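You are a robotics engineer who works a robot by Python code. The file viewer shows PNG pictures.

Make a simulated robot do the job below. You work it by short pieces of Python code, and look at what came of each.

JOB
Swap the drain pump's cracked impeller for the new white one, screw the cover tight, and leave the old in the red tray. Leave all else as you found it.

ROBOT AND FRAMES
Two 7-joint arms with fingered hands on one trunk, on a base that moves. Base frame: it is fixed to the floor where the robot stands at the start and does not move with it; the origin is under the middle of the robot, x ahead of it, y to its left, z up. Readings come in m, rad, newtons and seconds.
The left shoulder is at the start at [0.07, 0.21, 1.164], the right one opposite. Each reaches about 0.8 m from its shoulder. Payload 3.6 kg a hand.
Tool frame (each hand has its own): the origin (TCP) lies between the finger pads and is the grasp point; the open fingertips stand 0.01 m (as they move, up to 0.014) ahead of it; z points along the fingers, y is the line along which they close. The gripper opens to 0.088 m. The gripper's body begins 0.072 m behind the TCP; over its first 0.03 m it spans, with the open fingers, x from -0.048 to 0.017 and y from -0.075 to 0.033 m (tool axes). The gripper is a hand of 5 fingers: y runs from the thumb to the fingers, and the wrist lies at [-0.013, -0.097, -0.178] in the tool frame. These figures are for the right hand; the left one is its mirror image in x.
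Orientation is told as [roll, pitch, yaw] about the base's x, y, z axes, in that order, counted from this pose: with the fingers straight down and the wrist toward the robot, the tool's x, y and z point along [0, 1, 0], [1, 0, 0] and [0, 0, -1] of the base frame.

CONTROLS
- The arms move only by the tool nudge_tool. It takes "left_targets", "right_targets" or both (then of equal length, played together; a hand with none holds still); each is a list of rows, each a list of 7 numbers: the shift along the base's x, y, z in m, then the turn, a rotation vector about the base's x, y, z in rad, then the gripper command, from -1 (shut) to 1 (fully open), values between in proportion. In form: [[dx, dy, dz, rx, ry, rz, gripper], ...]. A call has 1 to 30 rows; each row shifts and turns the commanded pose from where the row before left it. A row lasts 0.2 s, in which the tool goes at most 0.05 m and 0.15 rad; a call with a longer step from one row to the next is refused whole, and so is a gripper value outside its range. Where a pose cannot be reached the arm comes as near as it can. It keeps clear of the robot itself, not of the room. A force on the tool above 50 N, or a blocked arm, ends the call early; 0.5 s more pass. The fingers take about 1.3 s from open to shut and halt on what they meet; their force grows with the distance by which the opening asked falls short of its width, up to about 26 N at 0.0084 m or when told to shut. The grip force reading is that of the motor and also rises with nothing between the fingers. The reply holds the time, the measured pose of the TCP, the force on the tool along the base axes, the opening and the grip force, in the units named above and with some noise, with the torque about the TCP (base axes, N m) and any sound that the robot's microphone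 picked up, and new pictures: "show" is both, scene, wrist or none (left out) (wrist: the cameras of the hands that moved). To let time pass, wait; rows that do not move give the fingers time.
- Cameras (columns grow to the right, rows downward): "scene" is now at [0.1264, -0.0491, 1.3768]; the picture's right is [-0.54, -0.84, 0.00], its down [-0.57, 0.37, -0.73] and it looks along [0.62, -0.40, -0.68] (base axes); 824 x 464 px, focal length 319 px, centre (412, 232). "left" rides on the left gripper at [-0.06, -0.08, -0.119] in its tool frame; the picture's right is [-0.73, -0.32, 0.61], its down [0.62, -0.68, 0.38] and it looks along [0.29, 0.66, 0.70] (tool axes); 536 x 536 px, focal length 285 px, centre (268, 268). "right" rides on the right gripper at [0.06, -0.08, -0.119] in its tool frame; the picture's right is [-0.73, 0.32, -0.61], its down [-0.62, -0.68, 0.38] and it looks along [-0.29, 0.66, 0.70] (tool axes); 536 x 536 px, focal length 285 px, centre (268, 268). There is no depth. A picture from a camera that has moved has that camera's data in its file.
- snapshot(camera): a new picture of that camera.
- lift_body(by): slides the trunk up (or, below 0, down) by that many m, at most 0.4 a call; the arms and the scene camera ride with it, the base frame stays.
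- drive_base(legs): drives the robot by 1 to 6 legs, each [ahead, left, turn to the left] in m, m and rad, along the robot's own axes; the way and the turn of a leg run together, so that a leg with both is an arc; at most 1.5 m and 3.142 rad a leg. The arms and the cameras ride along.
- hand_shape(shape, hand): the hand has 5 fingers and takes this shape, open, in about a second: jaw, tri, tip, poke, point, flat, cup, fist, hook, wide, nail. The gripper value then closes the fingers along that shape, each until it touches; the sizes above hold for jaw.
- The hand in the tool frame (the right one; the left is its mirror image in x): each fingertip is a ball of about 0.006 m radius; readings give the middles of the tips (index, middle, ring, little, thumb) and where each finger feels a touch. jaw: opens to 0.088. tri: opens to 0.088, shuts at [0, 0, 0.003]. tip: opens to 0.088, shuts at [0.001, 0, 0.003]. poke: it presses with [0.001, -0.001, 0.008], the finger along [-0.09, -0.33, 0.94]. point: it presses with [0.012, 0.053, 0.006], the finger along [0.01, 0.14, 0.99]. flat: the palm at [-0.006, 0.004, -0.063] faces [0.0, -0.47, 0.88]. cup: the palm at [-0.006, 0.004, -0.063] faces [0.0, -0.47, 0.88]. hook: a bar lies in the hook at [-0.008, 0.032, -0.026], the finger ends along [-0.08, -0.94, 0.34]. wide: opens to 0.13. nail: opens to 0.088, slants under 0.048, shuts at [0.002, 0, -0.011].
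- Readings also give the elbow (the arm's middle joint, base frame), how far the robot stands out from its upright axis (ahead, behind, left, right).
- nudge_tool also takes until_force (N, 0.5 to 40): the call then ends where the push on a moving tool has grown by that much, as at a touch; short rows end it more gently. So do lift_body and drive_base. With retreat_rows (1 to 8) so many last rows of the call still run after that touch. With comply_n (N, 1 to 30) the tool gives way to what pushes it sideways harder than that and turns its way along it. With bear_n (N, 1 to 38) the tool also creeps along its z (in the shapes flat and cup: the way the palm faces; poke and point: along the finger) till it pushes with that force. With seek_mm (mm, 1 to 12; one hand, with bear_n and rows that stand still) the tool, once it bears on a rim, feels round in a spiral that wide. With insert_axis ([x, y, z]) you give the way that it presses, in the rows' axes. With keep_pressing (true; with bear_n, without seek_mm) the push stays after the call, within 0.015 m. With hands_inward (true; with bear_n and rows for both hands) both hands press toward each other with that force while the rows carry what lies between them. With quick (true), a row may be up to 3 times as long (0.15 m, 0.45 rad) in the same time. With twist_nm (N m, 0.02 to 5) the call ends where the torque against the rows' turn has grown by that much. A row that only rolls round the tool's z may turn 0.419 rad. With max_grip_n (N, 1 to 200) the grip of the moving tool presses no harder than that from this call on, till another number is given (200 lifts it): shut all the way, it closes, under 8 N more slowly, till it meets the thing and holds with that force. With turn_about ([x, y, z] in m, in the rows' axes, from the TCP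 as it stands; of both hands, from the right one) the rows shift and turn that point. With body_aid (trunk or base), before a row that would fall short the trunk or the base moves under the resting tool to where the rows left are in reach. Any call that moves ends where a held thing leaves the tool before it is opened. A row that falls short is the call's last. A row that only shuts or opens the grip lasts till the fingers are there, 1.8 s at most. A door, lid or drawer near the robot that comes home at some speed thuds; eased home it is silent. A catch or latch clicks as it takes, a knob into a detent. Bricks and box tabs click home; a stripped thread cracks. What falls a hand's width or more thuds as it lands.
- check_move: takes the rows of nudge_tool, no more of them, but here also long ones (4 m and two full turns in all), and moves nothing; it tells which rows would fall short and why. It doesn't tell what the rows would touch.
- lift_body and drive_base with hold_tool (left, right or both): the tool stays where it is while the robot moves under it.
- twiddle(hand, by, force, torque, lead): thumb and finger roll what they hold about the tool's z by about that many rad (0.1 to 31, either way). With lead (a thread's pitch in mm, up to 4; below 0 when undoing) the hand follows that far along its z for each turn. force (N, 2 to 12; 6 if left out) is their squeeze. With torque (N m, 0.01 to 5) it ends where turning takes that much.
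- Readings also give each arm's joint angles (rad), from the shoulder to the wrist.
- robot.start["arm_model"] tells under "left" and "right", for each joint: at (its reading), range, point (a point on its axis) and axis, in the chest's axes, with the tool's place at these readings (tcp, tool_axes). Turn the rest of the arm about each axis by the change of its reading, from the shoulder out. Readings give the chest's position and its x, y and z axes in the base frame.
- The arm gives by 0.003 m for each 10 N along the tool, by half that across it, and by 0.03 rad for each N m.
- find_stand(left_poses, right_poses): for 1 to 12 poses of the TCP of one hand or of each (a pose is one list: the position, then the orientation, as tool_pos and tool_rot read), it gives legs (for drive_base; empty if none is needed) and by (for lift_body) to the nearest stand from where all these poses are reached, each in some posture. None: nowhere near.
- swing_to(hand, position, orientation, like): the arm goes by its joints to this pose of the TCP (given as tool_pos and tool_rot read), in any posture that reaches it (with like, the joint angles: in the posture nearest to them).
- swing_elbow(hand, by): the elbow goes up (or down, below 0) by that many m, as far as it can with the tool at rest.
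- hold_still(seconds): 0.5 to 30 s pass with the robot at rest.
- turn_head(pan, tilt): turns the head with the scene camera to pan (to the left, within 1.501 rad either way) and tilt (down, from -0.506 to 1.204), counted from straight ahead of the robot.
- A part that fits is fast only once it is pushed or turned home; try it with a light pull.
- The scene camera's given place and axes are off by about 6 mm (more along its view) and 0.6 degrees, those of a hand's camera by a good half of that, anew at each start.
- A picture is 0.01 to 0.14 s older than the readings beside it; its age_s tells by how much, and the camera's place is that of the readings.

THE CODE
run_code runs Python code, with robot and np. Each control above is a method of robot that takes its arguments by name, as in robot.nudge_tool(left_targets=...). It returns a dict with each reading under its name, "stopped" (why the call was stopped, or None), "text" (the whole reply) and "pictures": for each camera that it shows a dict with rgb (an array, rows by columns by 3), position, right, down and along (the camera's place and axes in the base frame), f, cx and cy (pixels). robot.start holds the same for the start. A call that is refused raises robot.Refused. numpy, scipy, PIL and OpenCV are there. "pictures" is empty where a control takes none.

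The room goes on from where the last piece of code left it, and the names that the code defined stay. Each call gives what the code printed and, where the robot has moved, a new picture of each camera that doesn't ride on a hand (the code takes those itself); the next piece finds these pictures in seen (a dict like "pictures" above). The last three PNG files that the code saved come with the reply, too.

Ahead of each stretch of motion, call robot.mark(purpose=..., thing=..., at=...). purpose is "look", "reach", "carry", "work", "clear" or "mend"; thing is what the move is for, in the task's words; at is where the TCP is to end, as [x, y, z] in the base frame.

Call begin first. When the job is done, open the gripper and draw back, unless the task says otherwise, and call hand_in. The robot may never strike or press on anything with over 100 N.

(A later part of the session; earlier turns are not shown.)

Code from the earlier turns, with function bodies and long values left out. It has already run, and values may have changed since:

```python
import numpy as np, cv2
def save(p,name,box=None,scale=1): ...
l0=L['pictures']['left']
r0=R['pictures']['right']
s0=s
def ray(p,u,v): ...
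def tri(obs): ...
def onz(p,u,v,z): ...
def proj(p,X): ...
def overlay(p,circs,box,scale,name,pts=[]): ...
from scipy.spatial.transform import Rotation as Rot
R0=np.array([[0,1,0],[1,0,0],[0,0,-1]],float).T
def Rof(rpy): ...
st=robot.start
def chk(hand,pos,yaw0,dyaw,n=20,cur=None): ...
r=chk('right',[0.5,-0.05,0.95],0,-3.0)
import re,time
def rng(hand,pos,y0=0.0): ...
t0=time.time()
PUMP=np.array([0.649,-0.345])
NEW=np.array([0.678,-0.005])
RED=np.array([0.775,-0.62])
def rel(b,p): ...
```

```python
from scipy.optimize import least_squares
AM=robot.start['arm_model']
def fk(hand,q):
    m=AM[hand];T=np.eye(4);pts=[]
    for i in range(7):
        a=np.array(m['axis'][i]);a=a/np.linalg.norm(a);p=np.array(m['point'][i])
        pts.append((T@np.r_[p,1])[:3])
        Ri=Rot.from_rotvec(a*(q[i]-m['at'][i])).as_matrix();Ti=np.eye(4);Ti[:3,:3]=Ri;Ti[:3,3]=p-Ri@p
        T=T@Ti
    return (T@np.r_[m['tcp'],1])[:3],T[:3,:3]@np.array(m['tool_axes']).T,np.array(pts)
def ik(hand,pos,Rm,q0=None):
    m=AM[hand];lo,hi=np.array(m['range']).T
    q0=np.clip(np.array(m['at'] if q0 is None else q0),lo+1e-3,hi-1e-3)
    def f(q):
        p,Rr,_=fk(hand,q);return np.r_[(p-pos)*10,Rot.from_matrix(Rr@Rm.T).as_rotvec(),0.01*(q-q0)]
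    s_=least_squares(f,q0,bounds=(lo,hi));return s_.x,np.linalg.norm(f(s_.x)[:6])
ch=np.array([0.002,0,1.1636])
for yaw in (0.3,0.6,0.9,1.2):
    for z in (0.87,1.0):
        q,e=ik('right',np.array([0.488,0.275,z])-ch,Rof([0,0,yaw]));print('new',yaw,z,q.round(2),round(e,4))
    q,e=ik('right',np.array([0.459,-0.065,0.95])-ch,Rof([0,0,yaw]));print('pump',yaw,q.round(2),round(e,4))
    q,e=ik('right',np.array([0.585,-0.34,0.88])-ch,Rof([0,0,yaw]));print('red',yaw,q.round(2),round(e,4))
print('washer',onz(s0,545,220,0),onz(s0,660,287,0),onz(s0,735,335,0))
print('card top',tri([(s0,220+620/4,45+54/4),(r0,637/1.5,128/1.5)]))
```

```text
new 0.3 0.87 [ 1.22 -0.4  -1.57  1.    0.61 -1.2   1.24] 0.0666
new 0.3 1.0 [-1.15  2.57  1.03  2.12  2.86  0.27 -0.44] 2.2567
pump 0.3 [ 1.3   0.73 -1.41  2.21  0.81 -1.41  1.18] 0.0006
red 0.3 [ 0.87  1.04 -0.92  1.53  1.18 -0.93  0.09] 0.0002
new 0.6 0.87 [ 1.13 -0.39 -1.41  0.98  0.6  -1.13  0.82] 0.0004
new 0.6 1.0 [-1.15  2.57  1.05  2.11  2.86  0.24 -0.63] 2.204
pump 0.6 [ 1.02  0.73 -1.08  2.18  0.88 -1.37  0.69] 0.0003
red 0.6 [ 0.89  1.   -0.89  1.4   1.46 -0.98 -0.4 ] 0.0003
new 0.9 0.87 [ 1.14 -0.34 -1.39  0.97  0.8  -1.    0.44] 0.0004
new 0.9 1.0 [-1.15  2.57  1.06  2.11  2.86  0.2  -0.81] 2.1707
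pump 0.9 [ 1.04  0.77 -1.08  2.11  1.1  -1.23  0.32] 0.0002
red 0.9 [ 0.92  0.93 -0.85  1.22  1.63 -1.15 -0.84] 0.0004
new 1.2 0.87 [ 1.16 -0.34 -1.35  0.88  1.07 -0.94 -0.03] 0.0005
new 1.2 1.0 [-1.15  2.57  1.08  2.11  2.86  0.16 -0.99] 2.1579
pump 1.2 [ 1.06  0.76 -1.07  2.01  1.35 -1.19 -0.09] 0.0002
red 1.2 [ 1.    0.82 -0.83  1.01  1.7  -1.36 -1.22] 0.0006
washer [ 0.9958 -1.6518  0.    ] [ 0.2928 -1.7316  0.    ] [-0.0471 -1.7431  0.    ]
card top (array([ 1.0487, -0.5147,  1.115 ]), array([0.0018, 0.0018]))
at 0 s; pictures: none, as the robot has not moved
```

```python
robot.mark(purpose='reach',thing='drain pump cover',at=[0.704,-0.255,1.067])
r=robot.drive_base(legs=[[0.19,-0.253,0.0]])
print(r['text'])
s1a=r['pictures']['scene']
robot.mark(purpose='look',thing='drain pump',at=[0.704,-0.255,1.067])
r=robot.turn_head(pan=-0.2,tilt=0.8)
print(r['text'])
s1=r['pictures']['scene']
l1=robot.snapshot(camera='left')['pictures']['left']; r1=robot.snapshot(camera='right')['pictures']['right']
save(l1,'l.png',None,1.7);save(r1,'r.png',None,1.7)
cur=r
```

```text
time: 2.8
left_tool_pos: [0.7058, -0.2474, 1.067]
left_tool_rot: [0.001, 0.002, 0.007]
left_force: [0.0, -0.5, -0.6]
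left_torque: [0.04, 0.02, 0.02]
left_width: 0.0876
left_gripper_force: 0.0
left_shape: jaw
left_fingertips: [[-0.0046, 0.0489, 0.0021], [0.009, 0.0505, 0.0032], [0.0228, 0.0501, -0.0003], [0.037, 0.0486, -0.0159], [-0.0001, -0.0499, 0.0017]]
left_joint angles: [1.932, 0.382, -1.716, 1.855, 1.243, -1.412, 1.52]
left_elbow: [0.5387, 0.0498, 1.2653]
right_tool_pos: [0.5934, -0.6585, 1.0666]
right_tool_rot: [0.002, 0.003, 0.006]
right_force: [0.2, -0.3, 0.5]
right_torque: [0.03, -0.02, 0.01]
right_width: 0.0876
right_gripper_force: 0.1
right_shape: jaw
right_fingertips: [[0.0053, 0.0492, 0.0022], [-0.0091, 0.0503, 0.0031], [-0.0225, 0.0501, -0.0002], [-0.0363, 0.048, -0.0157], [-0.0005, -0.0498, 0.0006]]
right_joint angles: [0.581, 2.066, -0.571, 2.203, 1.672, -0.785, 0.457]
right_elbow: [0.2112, -0.7391, 1.2874]
trunk travel left (down, up): [-0.7, 0.24]
robot x, y, heading: [0.1929, -0.2499, 0.006]
stands out: [0.578, 0.267, 0.355, 0.561]
chest position: [0.1936, -0.2517, 1.1636]
chest axes: [[1.0, 0.0048, -0.0018], [-0.0048, 1.0, 0.0009], [0.0018, -0.0009, 1.0]]
head pan, tilt: [-0.571, 0.747]
time: 4.1
left_tool_pos: [0.7072, -0.2489, 1.0667]
left_tool_rot: [0.002, 0.001, 0.004]
left_force: [0.2, -0.2, 0.4]
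left_torque: [0.04, -0.03, 0.01]
left_width: 0.0876
left_gripper_force: 0.2
left_shape: jaw
left_fingertips: [[-0.0046, 0.0489, 0.0021], [0.009, 0.0505, 0.0032], [0.0228, 0.0501, -0.0003], [0.037, 0.0486, -0.0159], [-0.0001, -0.0499, 0.0017]]
left_joint angles: [1.932, 0.38, -1.716, 1.855, 1.243, -1.412, 1.52]
left_elbow: [0.5387, 0.0498, 1.2653]
right_tool_pos: [0.5938, -0.659, 1.0661]
right_tool_rot: [0.002, 0.003, 0.006]
right_force: [-0.4, 0.9, 0.1]
right_torque: [0.0, -0.03, -0.01]
right_width: 0.0876
right_gripper_force: 0.1
right_shape: jaw
right_fingertips: [[0.0053, 0.0492, 0.0022], [-0.0091, 0.0503, 0.0031], [-0.0225, 0.0501, -0.0002], [-0.0363, 0.048, -0.0157], [-0.0005, -0.0498, 0.0006]]
right_joint angles: [0.579, 2.066, -0.571, 2.201, 1.672, -0.785, 0.457]
right_elbow: [0.2112, -0.7391, 1.2874]
trunk travel left (down, up): [-0.7, 0.24]
robot x, y, heading: [0.193, -0.2499, 0.006]
stands out: [0.578, 0.267, 0.355, 0.562]
chest position: [0.194, -0.2521, 1.1636]
chest axes: [[1.0, 0.0048, -0.0021], [-0.0048, 1.0, 0.0013], [0.0021, -0.0013, 1.0]]
head pan, tilt: [-0.201, 0.801]
at 4 s; pictures: scene, l.png, r.png
```

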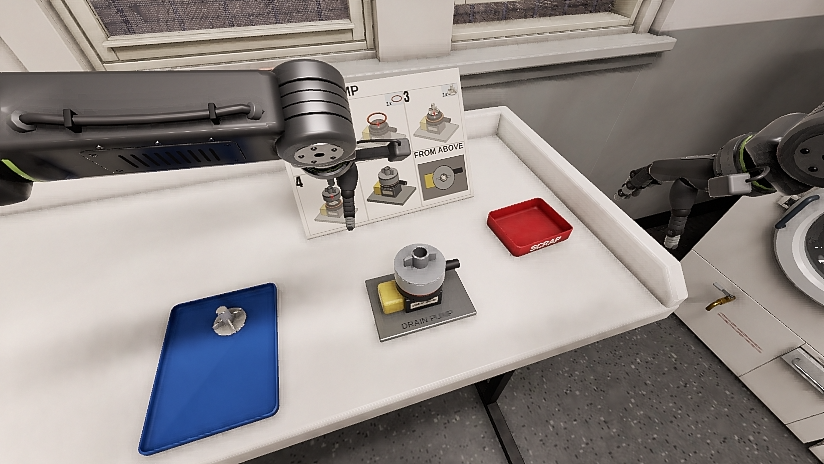

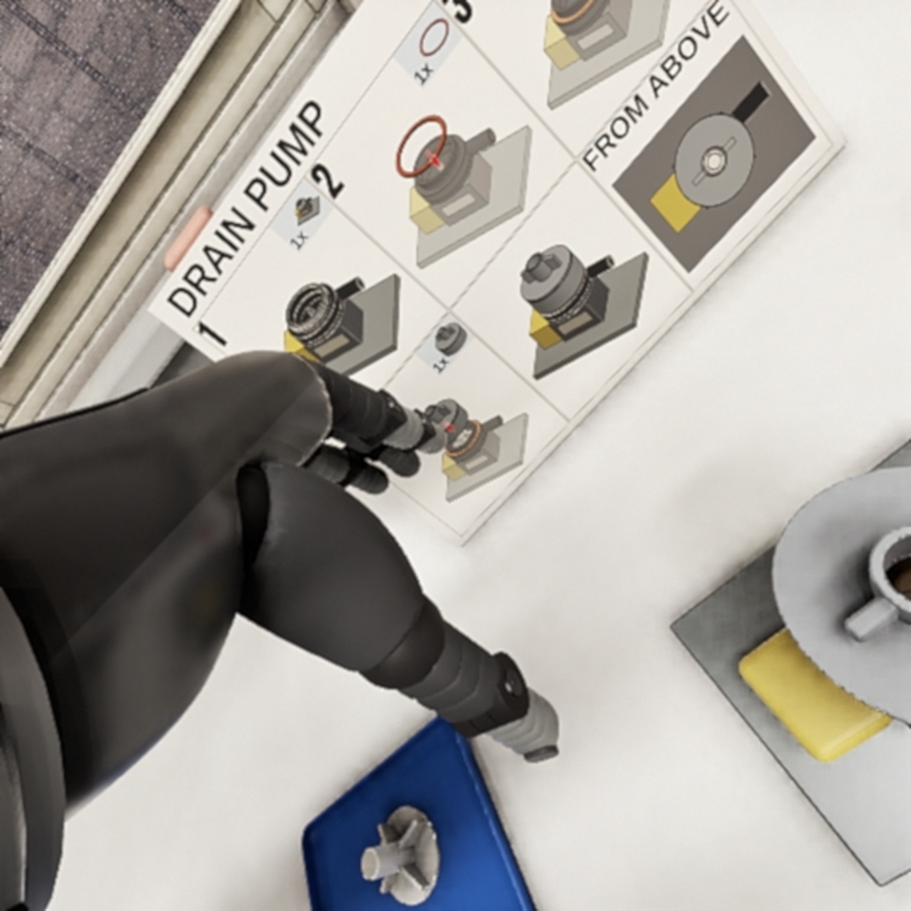

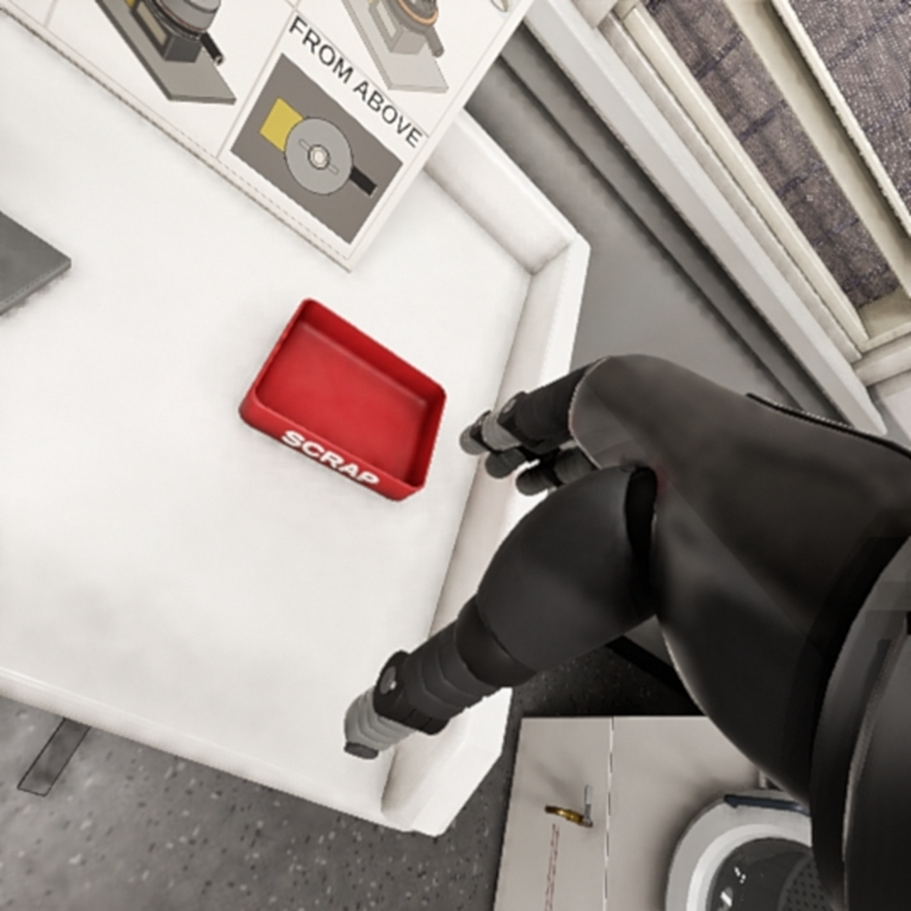

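```python
save(s1,'a.png',(355,230,485,350),8)
save(l1,'b.png',(380,240,536,536),4)
save(l1,'c.png',(200,460,275,536),12)
for p in (s1,l1,r1): print({k:v for k,v in p.items() if k!='rgb'})
```

```text
{'position': array([ 0.3274, -0.2688,  1.3722]), 'right': array([-1.946e-01, -9.809e-01, -9.000e-04]), 'down': array([-0.7054,  0.1406, -0.6948]), 'along': array([ 0.6816, -0.1346, -0.7192]), 'f': 319.3, 'cx': 412.0, 'cy': 232.0, 'age_s': 0.029}
{'position': array([ 0.6264, -0.3085,  1.1872]), 'right': array([-0.32  , -0.7258, -0.6089]), 'down': array([-0.6854,  0.6211, -0.3801]), 'along': array([ 0.6541,  0.2957, -0.6962]), 'f': 285.4, 'cx': 268.0, 'cy': 268.0, 'age_s': 0.034}
{'position': array([ 0.5137, -0.5988,  1.1845]), 'right': array([ 0.3274, -0.7261,  0.6047]), 'down': array([-0.6787, -0.6259, -0.3841]), 'along': array([ 0.6574, -0.2847, -0.6977]), 'f': 285.4, 'cx': 268.0, 'cy': 268.0, 'age_s': 0.029}
at 4 s; pictures: a.png, b.png, c.png
```

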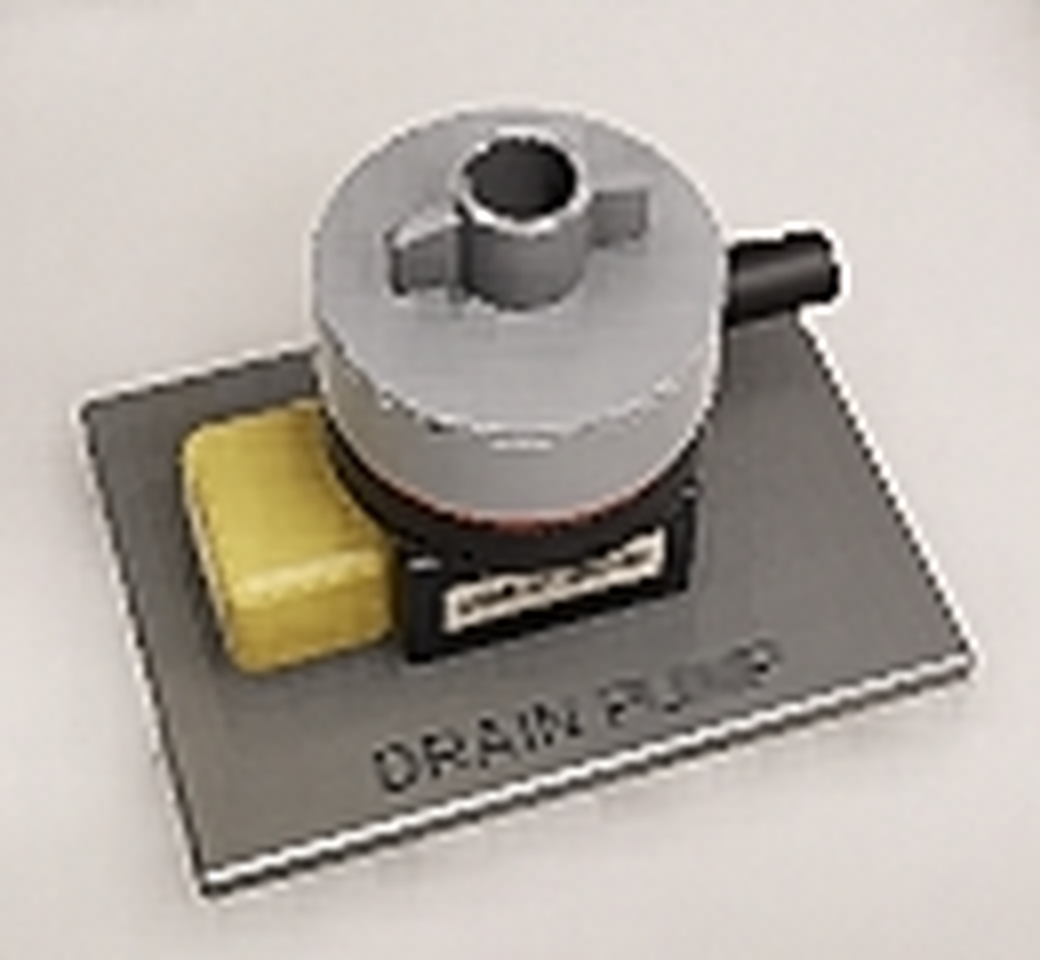

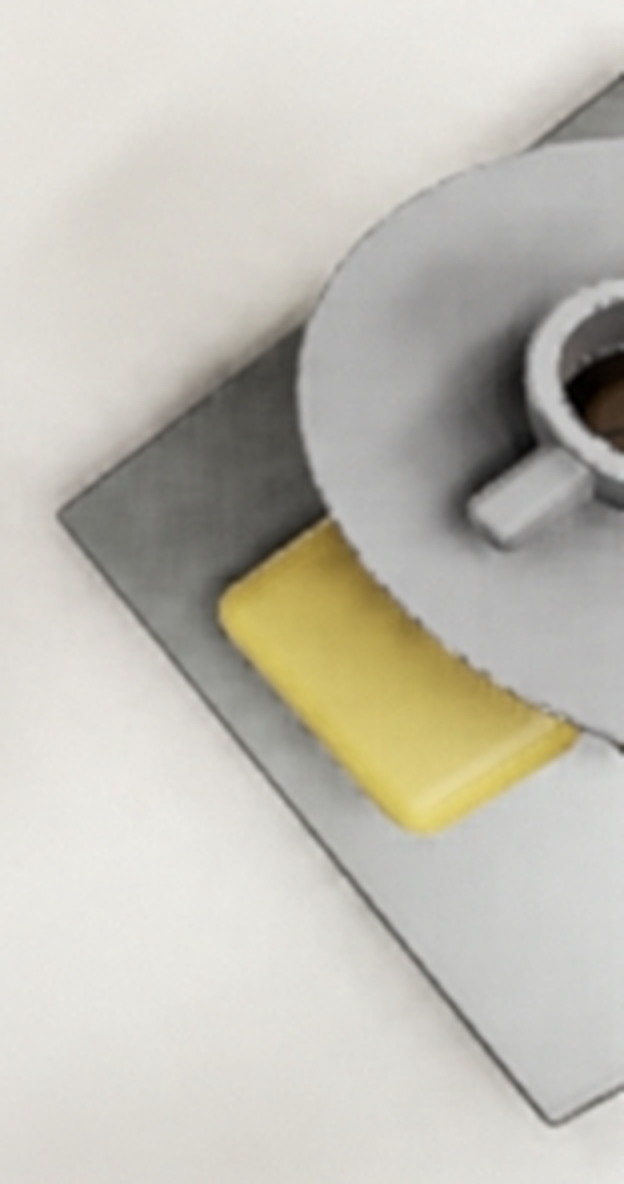

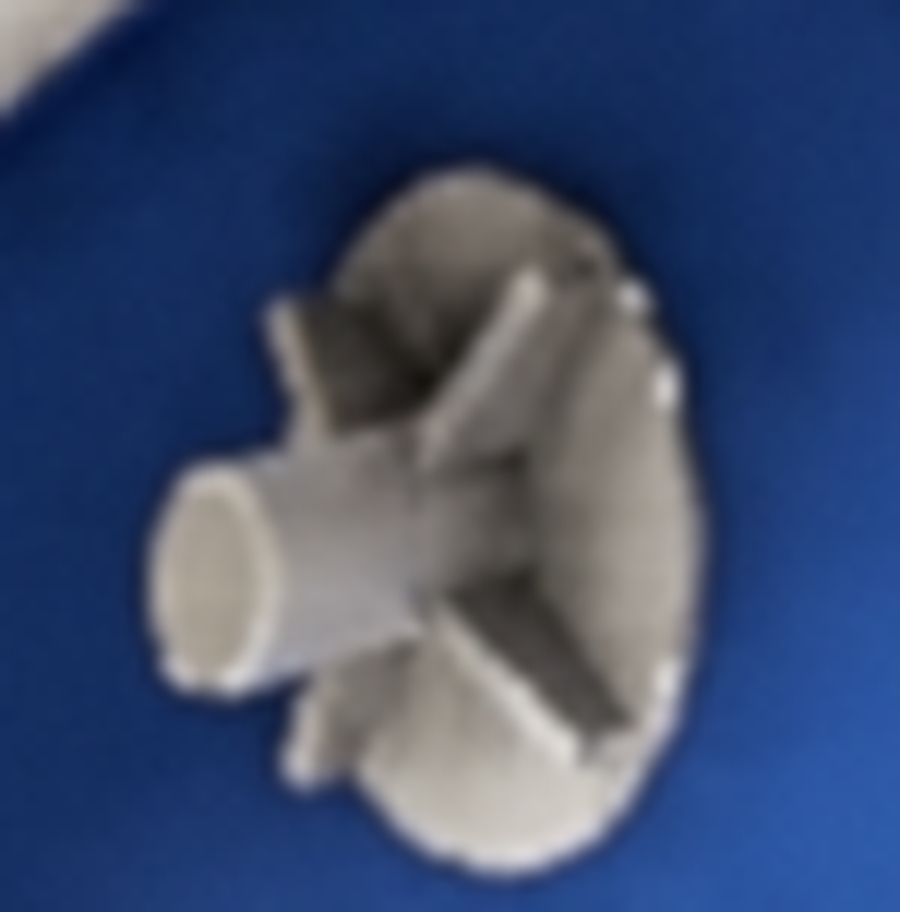

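```python
save(l1,'a.png',(150,140,260,230),10)
save(l1,'b.png',(215,50,325,165),9)
save(s1,'c.png',(205,295,255,345),18)
```

```text
at 4 s; pictures: a.png, b.png, c.png
```

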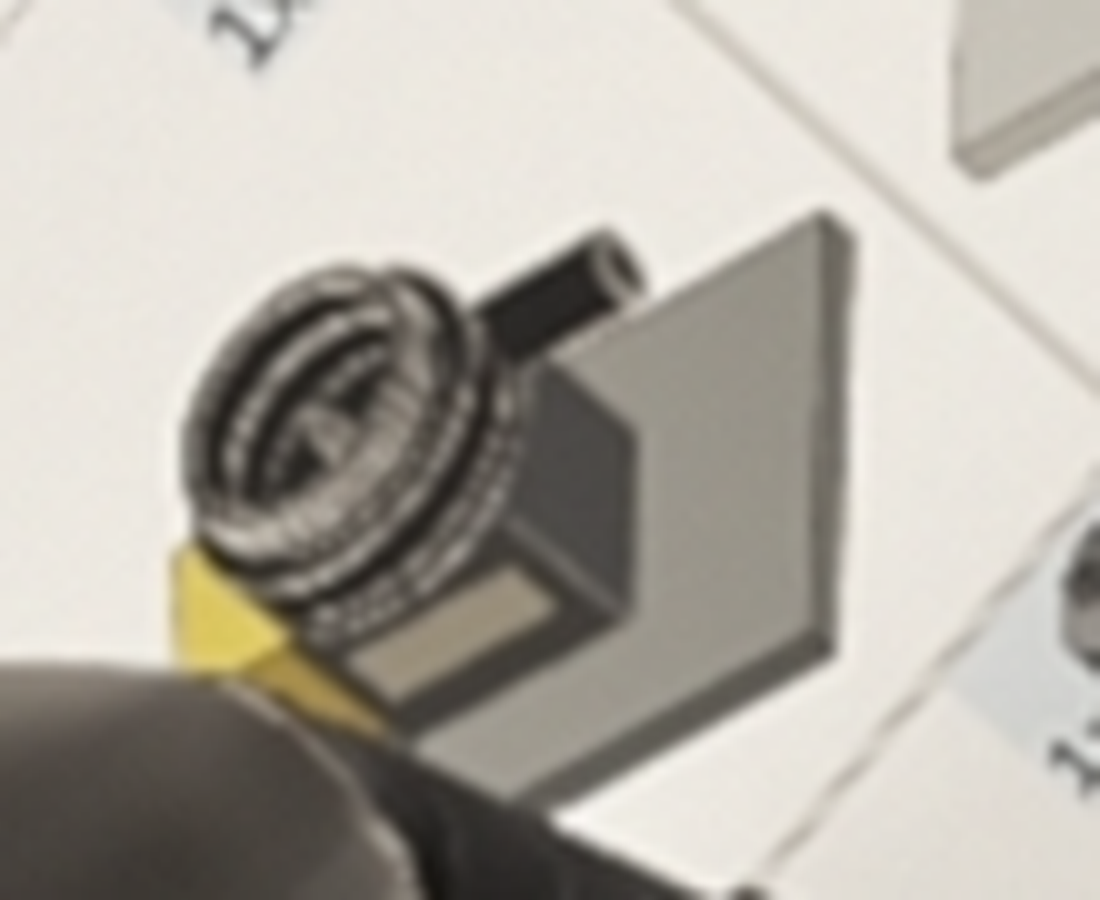

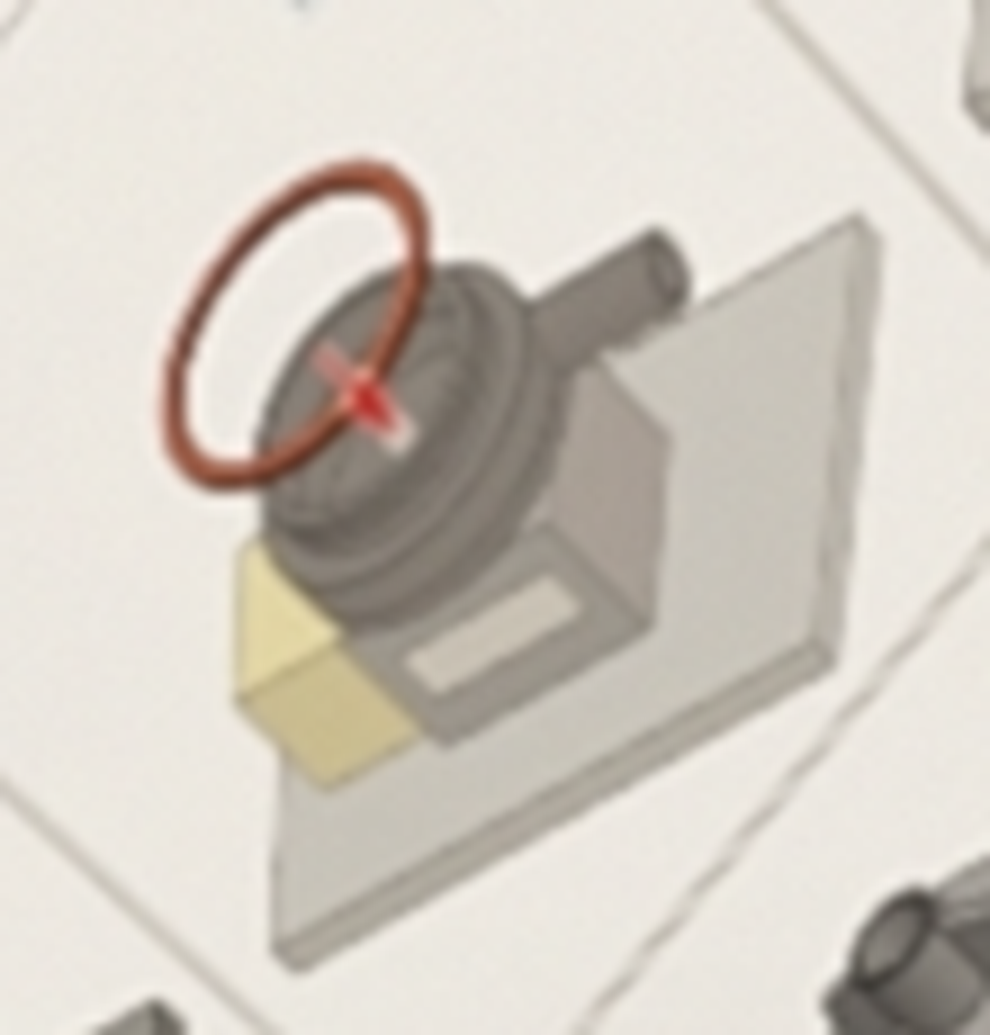

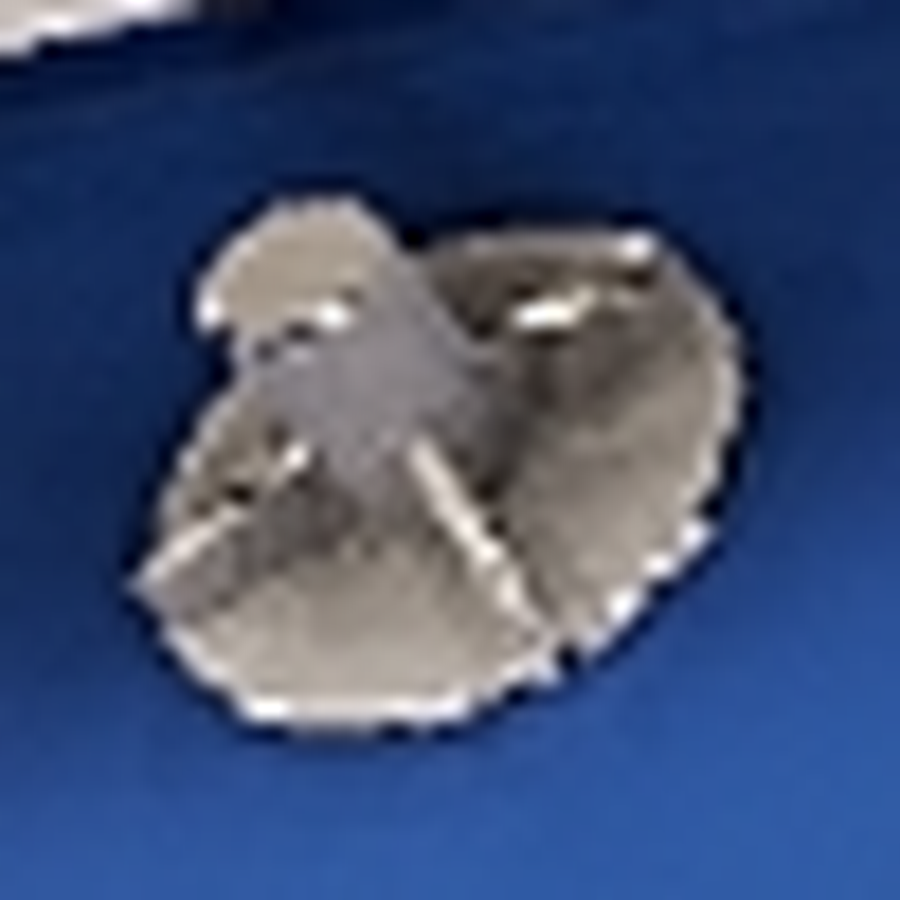

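```python
V={'s0':(s0,'s'),'l0':(l0,'l'),'r0':(r0,'r'),'s1':(s1,'s'),'l1':(l1,'l'),'r1':(r1,'r')}
def cr(box,sc,u,v): return (box[0]+u/sc,box[1]+v/sc)
OBS={
'pFL':{'s0':cr((345,155),9,345,868),'s1':cr((355,230),8,205,878),'l1':cr((380,240),4,553,1122),'r0':cr((120,110),6,78,462)},
'pBL':{'s0':cr((345,155),9,73,605),'s1':cr((355,230),8,80,405),'l1':cr((380,240),4,58,515),'r0':cr((120,110),6,342,181),'l0':(711/1.5,179/1.5)},
'pFR':{'s0':cr((345,155),9,862,576),'s1':cr((355,230),8,970,650),'r0':cr((120,110),6,735,905)},
'inlet':{'s0':cr((345,155),9,460,203),'s1':cr((355,230),8,521,180),'r0':cr((120,110),6,813,209)},
'hub':{'s0':cr((185,230),7,450,232),'l0':(317.3,255.5),'s1':cr((205,295),18,300,268),'l1':cr((200,460),12,212,580)},
'cBL':{'s0':cr((220,45),4,281,658),'r0':cr((150,0),4,60,258),'l0':(512/1.5,219/1.5),'s1':(306.5,239),'l1':(462/1.7,545/1.7)},
'cBR':{'s0':cr((220,45),4,752,446),'r0':cr((150,0),4,697,800),'s1':(474.5,197),'l1':(845/1.7,146/1.7),'r1':(350/1.7,270/1.7)},
}
def corr(p,x):
    B=np.stack([p['right'],p['down'],p['along']],1)
    Bn=B@Rot.from_rotvec(x[3:]).as_matrix()
    q=dict(p);q['position']=np.array(p['position'])+B@x[:3];q['right'],q['down'],q['along']=Bn.T
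    return q
def circ_res(p,uvs,c,r):
    # distance (px) of picked edge points to the projected horizontal circle
    t=np.linspace(0,2*np.pi,721)
    X=np.array(c)+np.stack([r*np.cos(t),r*np.sin(t),0*t],1)
    U=proj(p,X);out=[]
    for uv in uvs:
        d=np.linalg.norm(U-uv,axis=1);i=min(max(np.argmin(d),1),719)
        tg=U[i+1]-U[i-1];n=np.array([-tg[1],tg[0]])/np.linalg.norm(tg);out.append((uv-U[i])@n)
    return np.array(out)
CIRC={ # cover top edge
'top':{'l1':[cr((380,240),4,*q) for q in [(600,139),(530,148),(440,183),(360,243),(310,315),(297,380),(310,460),(345,540),(420,625),(500,688),(580,733)]],
       's1':[cr((355,230),8,*q) for q in [(520,102),(420,122),(345,180),(311,265),(620,125),(700,190),(728,268)]],
       'r0':[cr((120,110),6,*q) for q in [(650,125),(595,143),(567,190),(899,385),(880,430),(700,135)]],
       's0':[cr((345,155),9,*q) for q in [(298,295),(340,232),(600,232),(633,295)]]},
'inl':{'l1':[cr((380,240),4,*q) for q in [(610,280),(565,298),(533,335),(526,375),(545,425),(600,475)]],
       's1':[cr((355,230),8,*q) for q in [(521,124),(454,180),(590,180),(521,236)]],
       'r0':[cr((120,110),6,*q) for q in [(757,180),(790,157),(868,240),(840,265)]]}}
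names=list(OBS)
def unpack(x):
    cam={'s':x[0:6],'l':x[6:12],'r':x[12:18]}
    per={k:x[18+6*i:24+6*i] for i,k in enumerate(V)}
    o=18+6*len(V)
    pts={n:x[o+3*i:o+3+3*i] for i,n in enumerate(names)}
    return cam,per,pts,x[o+3*len(names):]
def resid(x):
    cam,per,pts,e=unpack(x);out=[]
    C={k:corr(p,cam[c]+per[k]) for k,(p,c) in V.items()}
    for n,ob in OBS.items():
        for k,uv in ob.items(): out+=list((proj(C[k],pts[n])-uv)/0.6)
    ci=pts['inlet']
    for k,uv in CIRC['top'].items(): out+=list(circ_res(C[k],np.array(uv),[ci[0],ci[1],e[0]],e[1])/0.7)
    for k,uv in CIRC['inl'].items(): out+=list(circ_res(C[k],np.array(uv),ci,e[2])/0.7)
    out+=[(pts['pFL'][2]-pts['pBL'][2])/0.0005,(pts['pFL'][2]-pts['pFR'][2])/0.0005,(pts['cBL'][2]-pts['cBR'][2])/0.001]
    out+=list(cam['s']/np.array([.004,.004,.007,.007,.007,.007]))
    for c in 'lr': out+=list(cam[c]/np.array([.0022,.0022,.003,.004,.004,.004]))
    for k in V: out+=list(per[k]/np.array([.0008]*3+[.0015]*3))
    return np.array(out)
x0=np.r_[np.zeros(18+6*len(V)),np.concatenate([tri([(V[k][0],*uv) for k,uv in OBS[n].items()])[0] for n in names]),0.96,0.042,0.013]
sol=least_squares(resid,x0,x_scale=0.001,loss='soft_l1')
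cam,per,pts,e=unpack(sol.x)
print(np.sqrt(np.mean(sol.fun**2)));print({k:v.round(4) for k,v in cam.items()});print({k:v.round(4) for k,v in pts.items()},e.round(4))
cov=np.linalg.inv(sol.jac.T@sol.jac);o=18+6*len(V);print(np.sqrt(np.diag(cov))[o+9:o+15].round(4))
ci=pts['inlet']
circ=[(ci,e[2],'red'),([ci[0],ci[1],e[0]],e[1],'green'),([ci[0],ci[1],e[0]-0.033],e[1],'blue')]
overlay(corr(r0,cam['r']+per['r0']),circ,(120,110,300,280),6,'a.png')
overlay(corr(s1,cam['s']+per['s1']),circ,(355,230,485,350),8,'b.png')
h=pts['hub']
overlay(corr(l1,cam['l']+per['l1']),[(h,0.0075,'red'),(h-[0,0,0.018],0.0075,'green'),(h-[0,0,0.032],0.026,'yellow')],(200,460,275,536),12,'c.png')
```

```text
0.5033001582059486
{'s': array([-0.    , -0.0025, -0.002 ,  0.005 ,  0.0002, -0.0035]), 'l': array([ 0.0006,  0.0002,  0.0027, -0.0019, -0.0042, -0.0037]), 'r': array([ 0.0005,  0.0003, -0.0014, -0.0014,  0.0014, -0.    ])}
{'pFL': array([ 0.5798, -0.2649,  0.8617]), 'pBL': array([ 0.707 , -0.2505,  0.8617]), 'pFR': array([ 0.6017, -0.4416,  0.8617]), 'inlet': array([ 0.6528, -0.3462,  0.9879]), 'hub': array([ 0.6686, -0.0067,  0.8952]), 'cBL': array([ 0.8512, -0.1348,  0.8542]), 'cBR': array([ 0.9219, -0.5456,  0.8543])} [0.962  0.0431 0.0142]
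[0.0023 0.0018 0.0026 0.0024 0.0022 0.0029]
at 4 s; pictures: a.png, b.png, c.png
```

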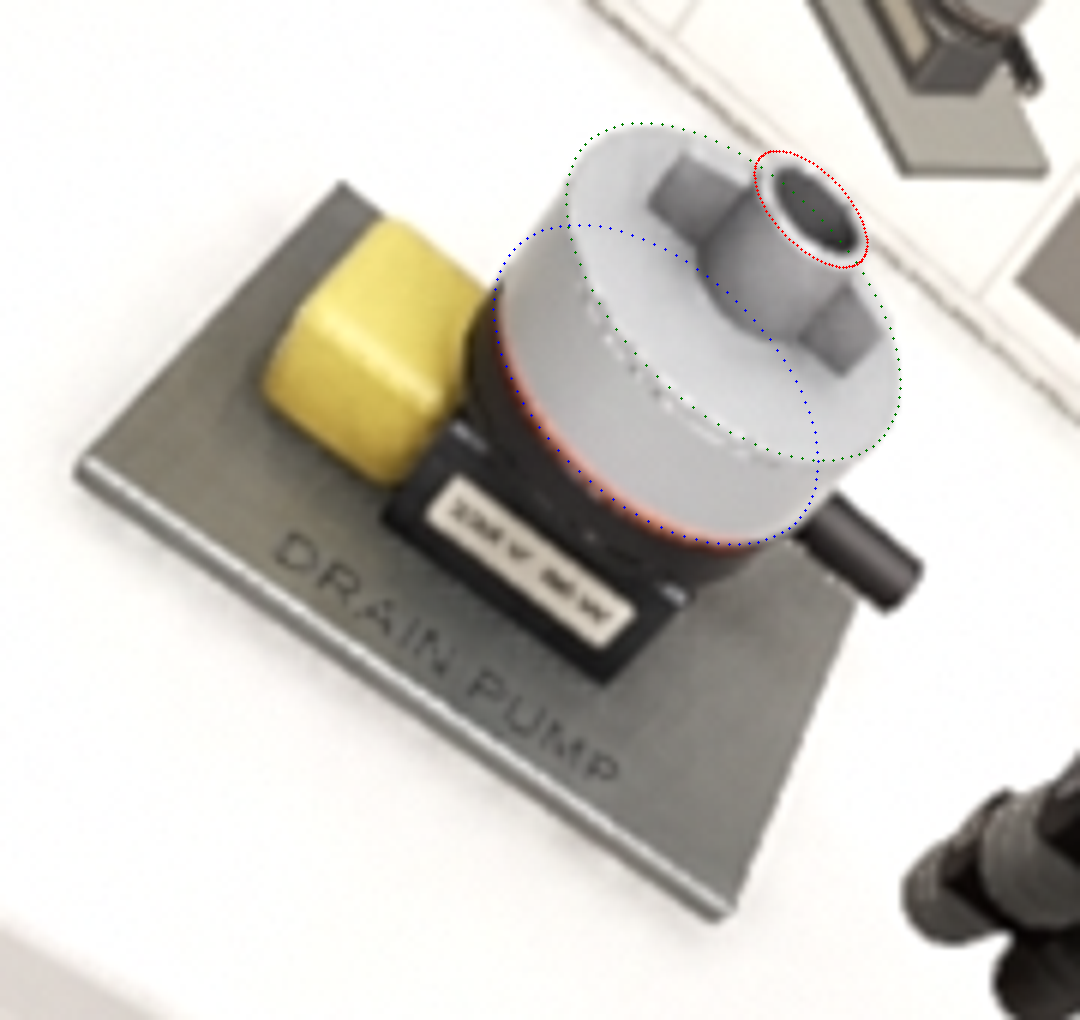

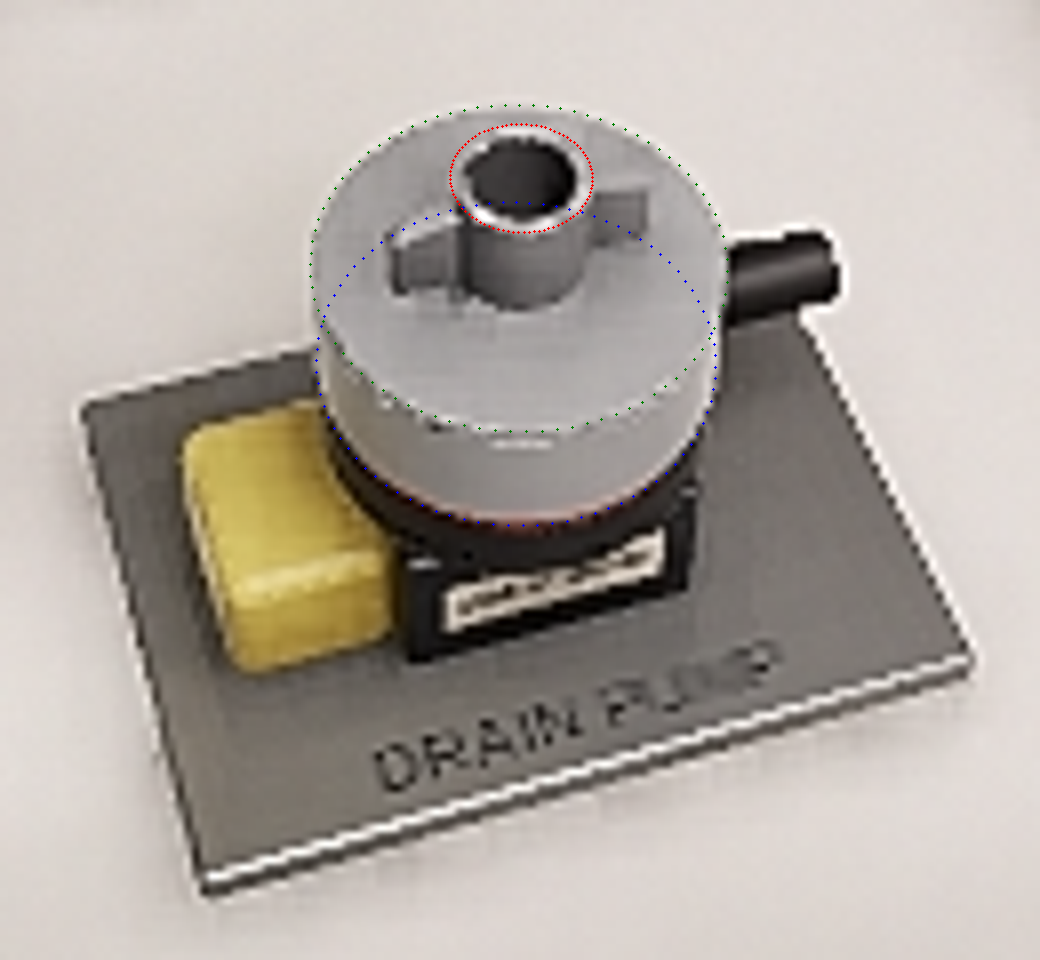

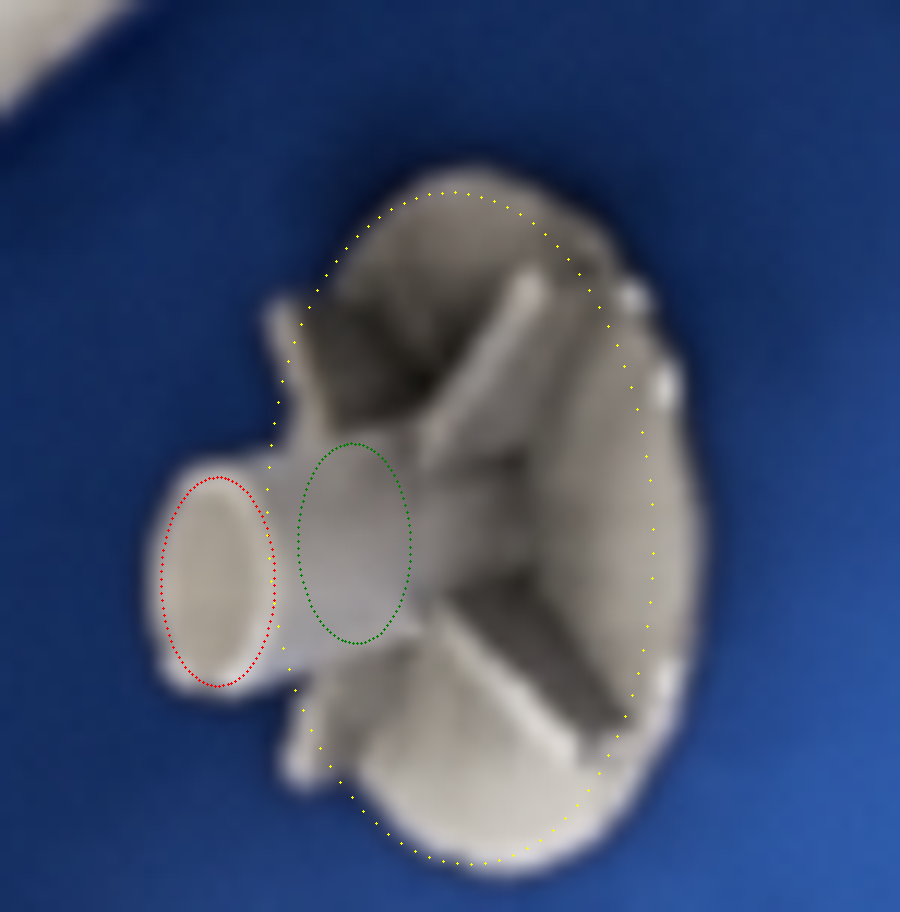

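```python
def pose(r,hand): return np.array(r[hand+'_tool_pos']),Rof(r[hand+'_tool_rot'])
def ease(n):
    t=np.linspace(0,1,n+1);return t*0.55+0.45*(0.5-0.5*np.cos(np.pi*t))
def seg(dp,rv,g0,g1=None,vmax=0.045,wmax=0.14,n=None,smooth=True):
    dp=np.array(dp,float);rv=np.array(rv,float);g1=g0 if g1 is None else g1
    k=1.27 if smooth else 1.0
    n=n or max(1,int(np.ceil(k*max(np.linalg.norm(dp)/vmax,np.linalg.norm(rv)/wmax))))
    e=ease(n) if smooth else np.linspace(0,1,n+1)
    return [[*map(float,dp*(e[i+1]-e[i])),*map(float,rv*(e[i+1]-e[i])),float(g0+(g1-g0)*e[i+1])] for i in range(n)]
def show(r,hand):
    print('t',r.get('time'),'stop:',r['stopped'])
    for k in ('tool_pos','tool_rot','force','torque','width','gripper_force','joint angles'): print(' ',k,r.get(hand+'_'+k))
    for ln in r['text'].split('\n'):
        if not re.match(r'(time|left_(tool|force:|torque:|width|gripper|shape|fingertips|joint|elbow)|right_(tool|force:|torque:|width|gripper|shape|fingertips|joint|elbow)|trunk travel|robot x|stands out|chest|head pan)',ln): print('  |',ln)
AX=np.array([0.6528,-0.3462])
p,_=pose(cur,'left')
for y0 in (-2.5,-2.65,-2.8):
    rows=seg(np.r_[AX,1.02]-p,[0,0,y0],1,n=8)+seg([0,0,-0.075],[0,0,0],1,n=2)+seg([0,0,0],[0,0,3.8],1,n=19,smooth=False)
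    print(y0,robot.check_move(left_targets=rows)['text'])
```

```text
-2.5 left hand would fall short: row 28, 29 (row 28: the arm would meet the robot's body; short by 0.001 m and 0.244 rad; no clear posture reaches the last pose from here; it does with the base 0.0 m ahead and -0.1 to the left; it does with the tool turned by [-0.244, 0.07, 0.0] rad about the base axes; with body_aid the robot looks for a place from which the rows are in reach)
left fingertips at the last pose, as now bent (base frame): [[0.668, -0.299, 0.944], [0.654, -0.294, 0.943], [0.641, -0.29, 0.946], [0.628, -0.289, 0.962], [0.637, -0.393, 0.945]]
-2.65 left hand would fall short: row 28, 29 (row 28: the arm would meet the robot's body; short by 0.0 m and 0.087 rad; no clear posture reaches the last pose from here; it does with the base -0.071 m ahead and -0.071 to the left; it does with the tool turned by [-0.244, 0.105, 0.0] rad about the base axes; with body_aid the robot looks for a place from which the rows are in reach)
left fingertips at the last pose, as now bent (base frame): [[0.674, -0.302, 0.944], [0.662, -0.295, 0.943], [0.649, -0.29, 0.946], [0.636, -0.286, 0.962], [0.63, -0.39, 0.945]]
-2.8 left hand would fall short: row 8, 9, 10, 29 (row 8: joint 5, 6 at its end (1 is at the shoulder); short by 0.008 m and 0.209 rad; no clear posture reaches the last pose from here; it does with the base -0.071 m ahead and -0.071 to the left; it does with the tool turned by [-0.227, 0.14, 0.0] rad about the base axes; with body_aid the robot looks for a place from which the rows are in reach)
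left fingertips at the last pose, as now bent (base frame): [[0.681, -0.306, 0.944], [0.669, -0.298, 0.943], [0.657, -0.29, 0.946], [0.645, -0.285, 0.962], [0.623, -0.387, 0.945]]
at 4 s; pictures: scene
```

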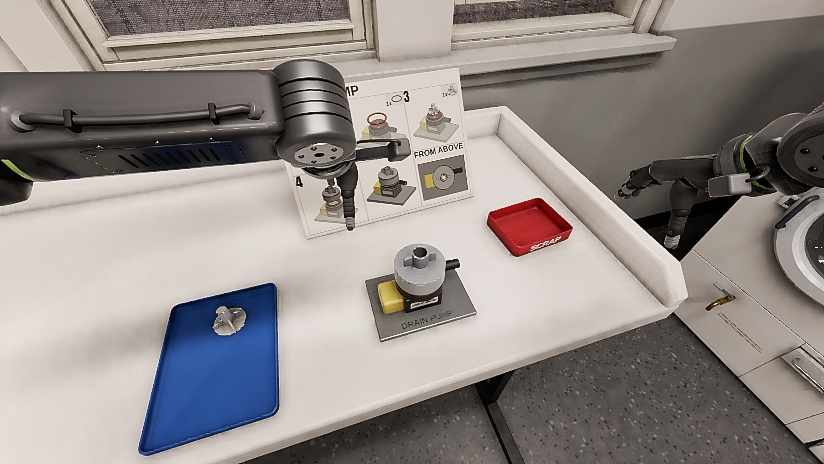

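```python
robot.mark(purpose='reach',thing='pump cover',at=[0.653,-0.346,0.945])
r=robot.hand_shape(shape='wide',hand='left'); show(r,'left'); print(r['left_fingertips'])
p,_=pose(r,'left')
rows=seg(np.r_[AX,1.01]-p,[0,0,-2.5-r['left_tool_rot'][2]],1,0.85)
print(len(rows))
r=robot.nudge_tool(left_targets=rows,show='both'); show(r,'left'); print(r['left_fingertips'])
cur=r; l2=r['pictures']['left']; s2=r['pictures']['scene']
overlay(corr(l2,cam['l']),circ,(0,0,536,536),2,'a.png')
```

```text
t 5.0 stop: None
  tool_pos [0.7072, -0.2489, 1.0667]
  tool_rot [0.002, 0.001, 0.004]
  force [0.0, 0.5, 0.5]
  torque [-0.02, 0.0, 0.01]
  width 0.1257
  gripper_force 0.0
  joint angles [1.932, 0.38, -1.716, 1.855, 1.243, -1.412, 1.518]
[[-0.0048, 0.0688, -0.0102], [0.01, 0.069, -0.0093], [0.0224, 0.0685, -0.0107], [0.0382, 0.0637, -0.0289], [-0.0001, -0.0704, -0.012]]
23
t 10.9 stop: None
  tool_pos [0.6504, -0.3437, 1.0096]
  tool_rot [-0.001, -0.002, -2.501]
  force [0.3, 0.4, -0.3]
  torque [-0.01, -0.03, 0.0]
  width 0.123
  gripper_force 0.1
  joint angles [1.751, 0.033, -1.787, 1.124, 2.475, -1.41, -1.539]
  | left joints allow a turn about the tool's z of: [0.0, -1.745]
[[-0.0054, 0.0656, -0.0093], [0.009, 0.0659, -0.0073], [0.0231, 0.0666, -0.0097], [0.0381, 0.062, -0.0279], [0.0001, -0.0664, -0.0086]]
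at 11 s; pictures: scene, a.png
```

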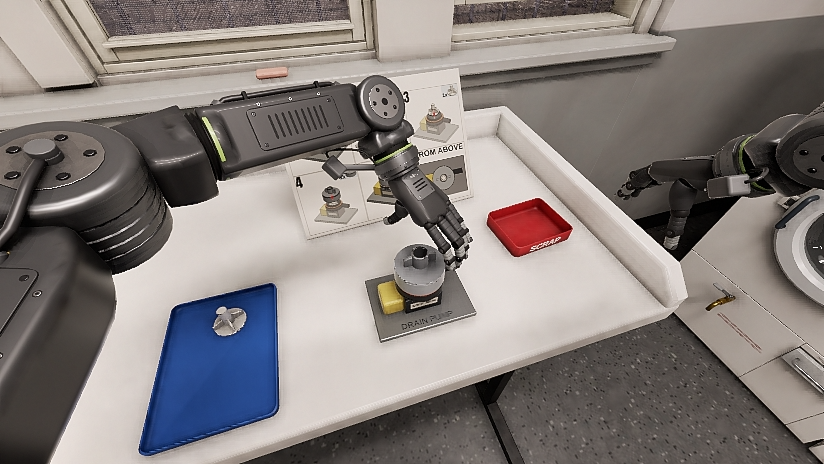

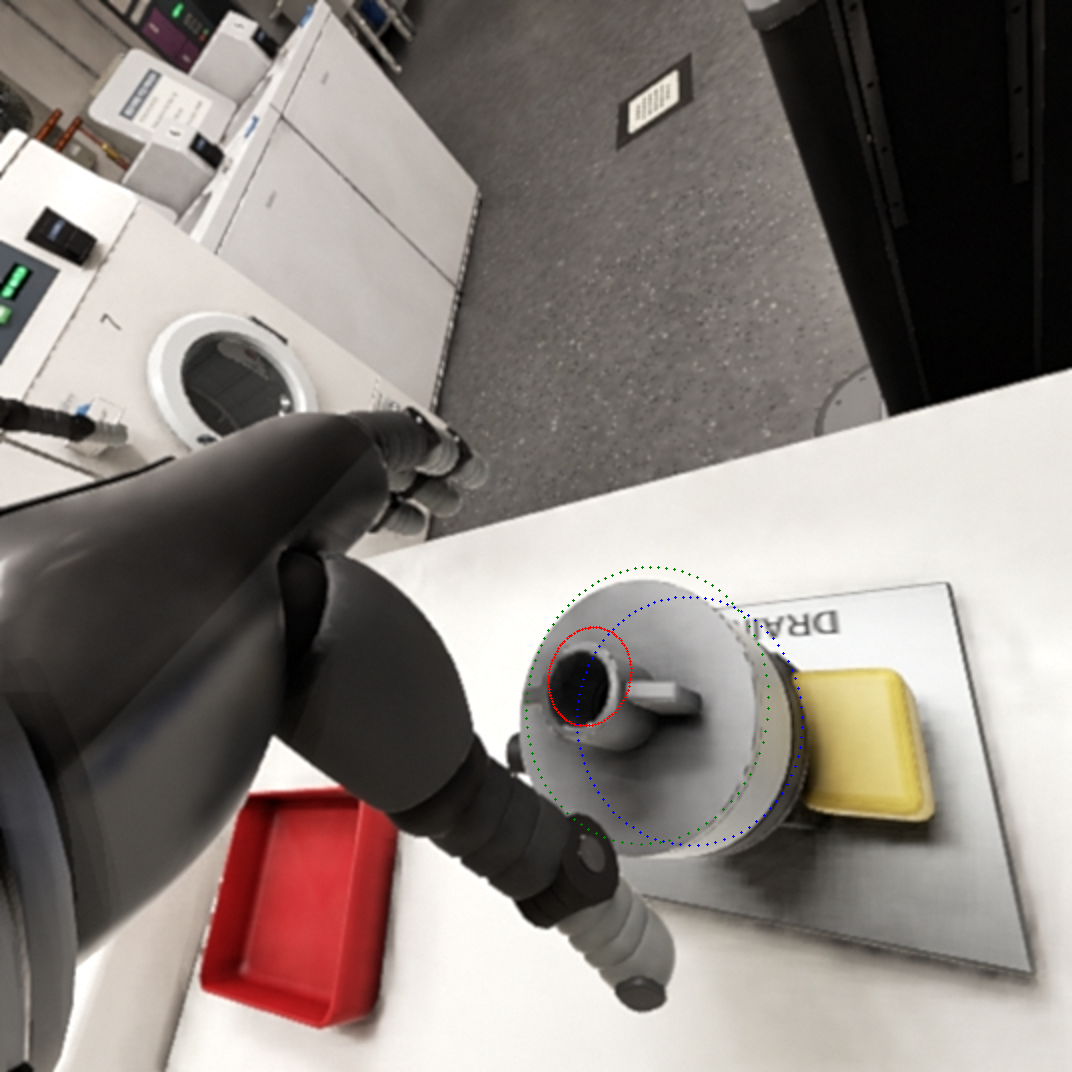

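```python
save(l2,'a.png',(245,275,415,440),6)
save(l2,'b.png',(385,275,536,500),5)
save(s2,'c.png',(360,140,490,290),7)
print({k:v for k,v in l2.items() if k!='rgb'})
print(r['text'])
```

```text
{'position': array([ 0.6781, -0.2484,  1.1307]), 'right': array([-0.1772,  0.7753, -0.6063]), 'down': array([ 0.9176, -0.0926, -0.3865]), 'along': array([-0.3557, -0.6249, -0.695 ]), 'f': 285.4, 'cx': 268.0, 'cy': 268.0, 'age_s': 0.027}
time: 10.9
left_tool_pos: [0.6504, -0.3437, 1.0096]
left_tool_rot: [-0.001, -0.002, -2.501]
left_force: [0.3, 0.4, -0.3]
left_torque: [-0.01, -0.03, 0.0]
left_width: 0.123
left_gripper_force: 0.1
left_shape: wide
left_fingertips: [[-0.0054, 0.0656, -0.0093], [0.009, 0.0659, -0.0073], [0.0231, 0.0666, -0.0097], [0.0381, 0.062, -0.0279], [0.0001, -0.0664, -0.0086]]
left_joint angles: [1.751, 0.033, -1.787, 1.124, 2.475, -1.41, -1.539]
left_elbow: [0.5645, -0.0548, 1.2147]
right_tool_pos: [0.5939, -0.6589, 1.0662]
right_tool_rot: [0.002, 0.003, 0.006]
right_force: [-0.4, 0.1, -0.2]
right_torque: [0.04, -0.02, 0.03]
right_width: 0.0876
right_gripper_force: 0.0
right_shape: jaw
right_fingertips: [[0.0053, 0.0492, 0.0022], [-0.0091, 0.0503, 0.0031], [-0.0225, 0.0501, -0.0002], [-0.0363, 0.048, -0.0157], [-0.0005, -0.0498, 0.0006]]
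right_joint angles: [0.579, 2.066, -0.572, 2.204, 1.667, -0.782, 0.461]
right_elbow: [0.213, -0.7357, 1.2885]
left joints allow a turn about the tool's z of: [0.0, -1.745]
trunk travel left (down, up): [-0.7, 0.24]
robot x, y, heading: [0.193, -0.2499, 0.006]
stands out: [0.606, 0.267, 0.268, 0.562]
chest position: [0.1935, -0.2539, 1.1647]
chest axes: [[1.0, 0.0048, -0.0023], [-0.0048, 1.0, 0.0016], [0.0023, -0.0016, 1.0]]
head pan, tilt: [-0.201, 0.801]
at 11 s; pictures: a.png, b.png, c.png
```

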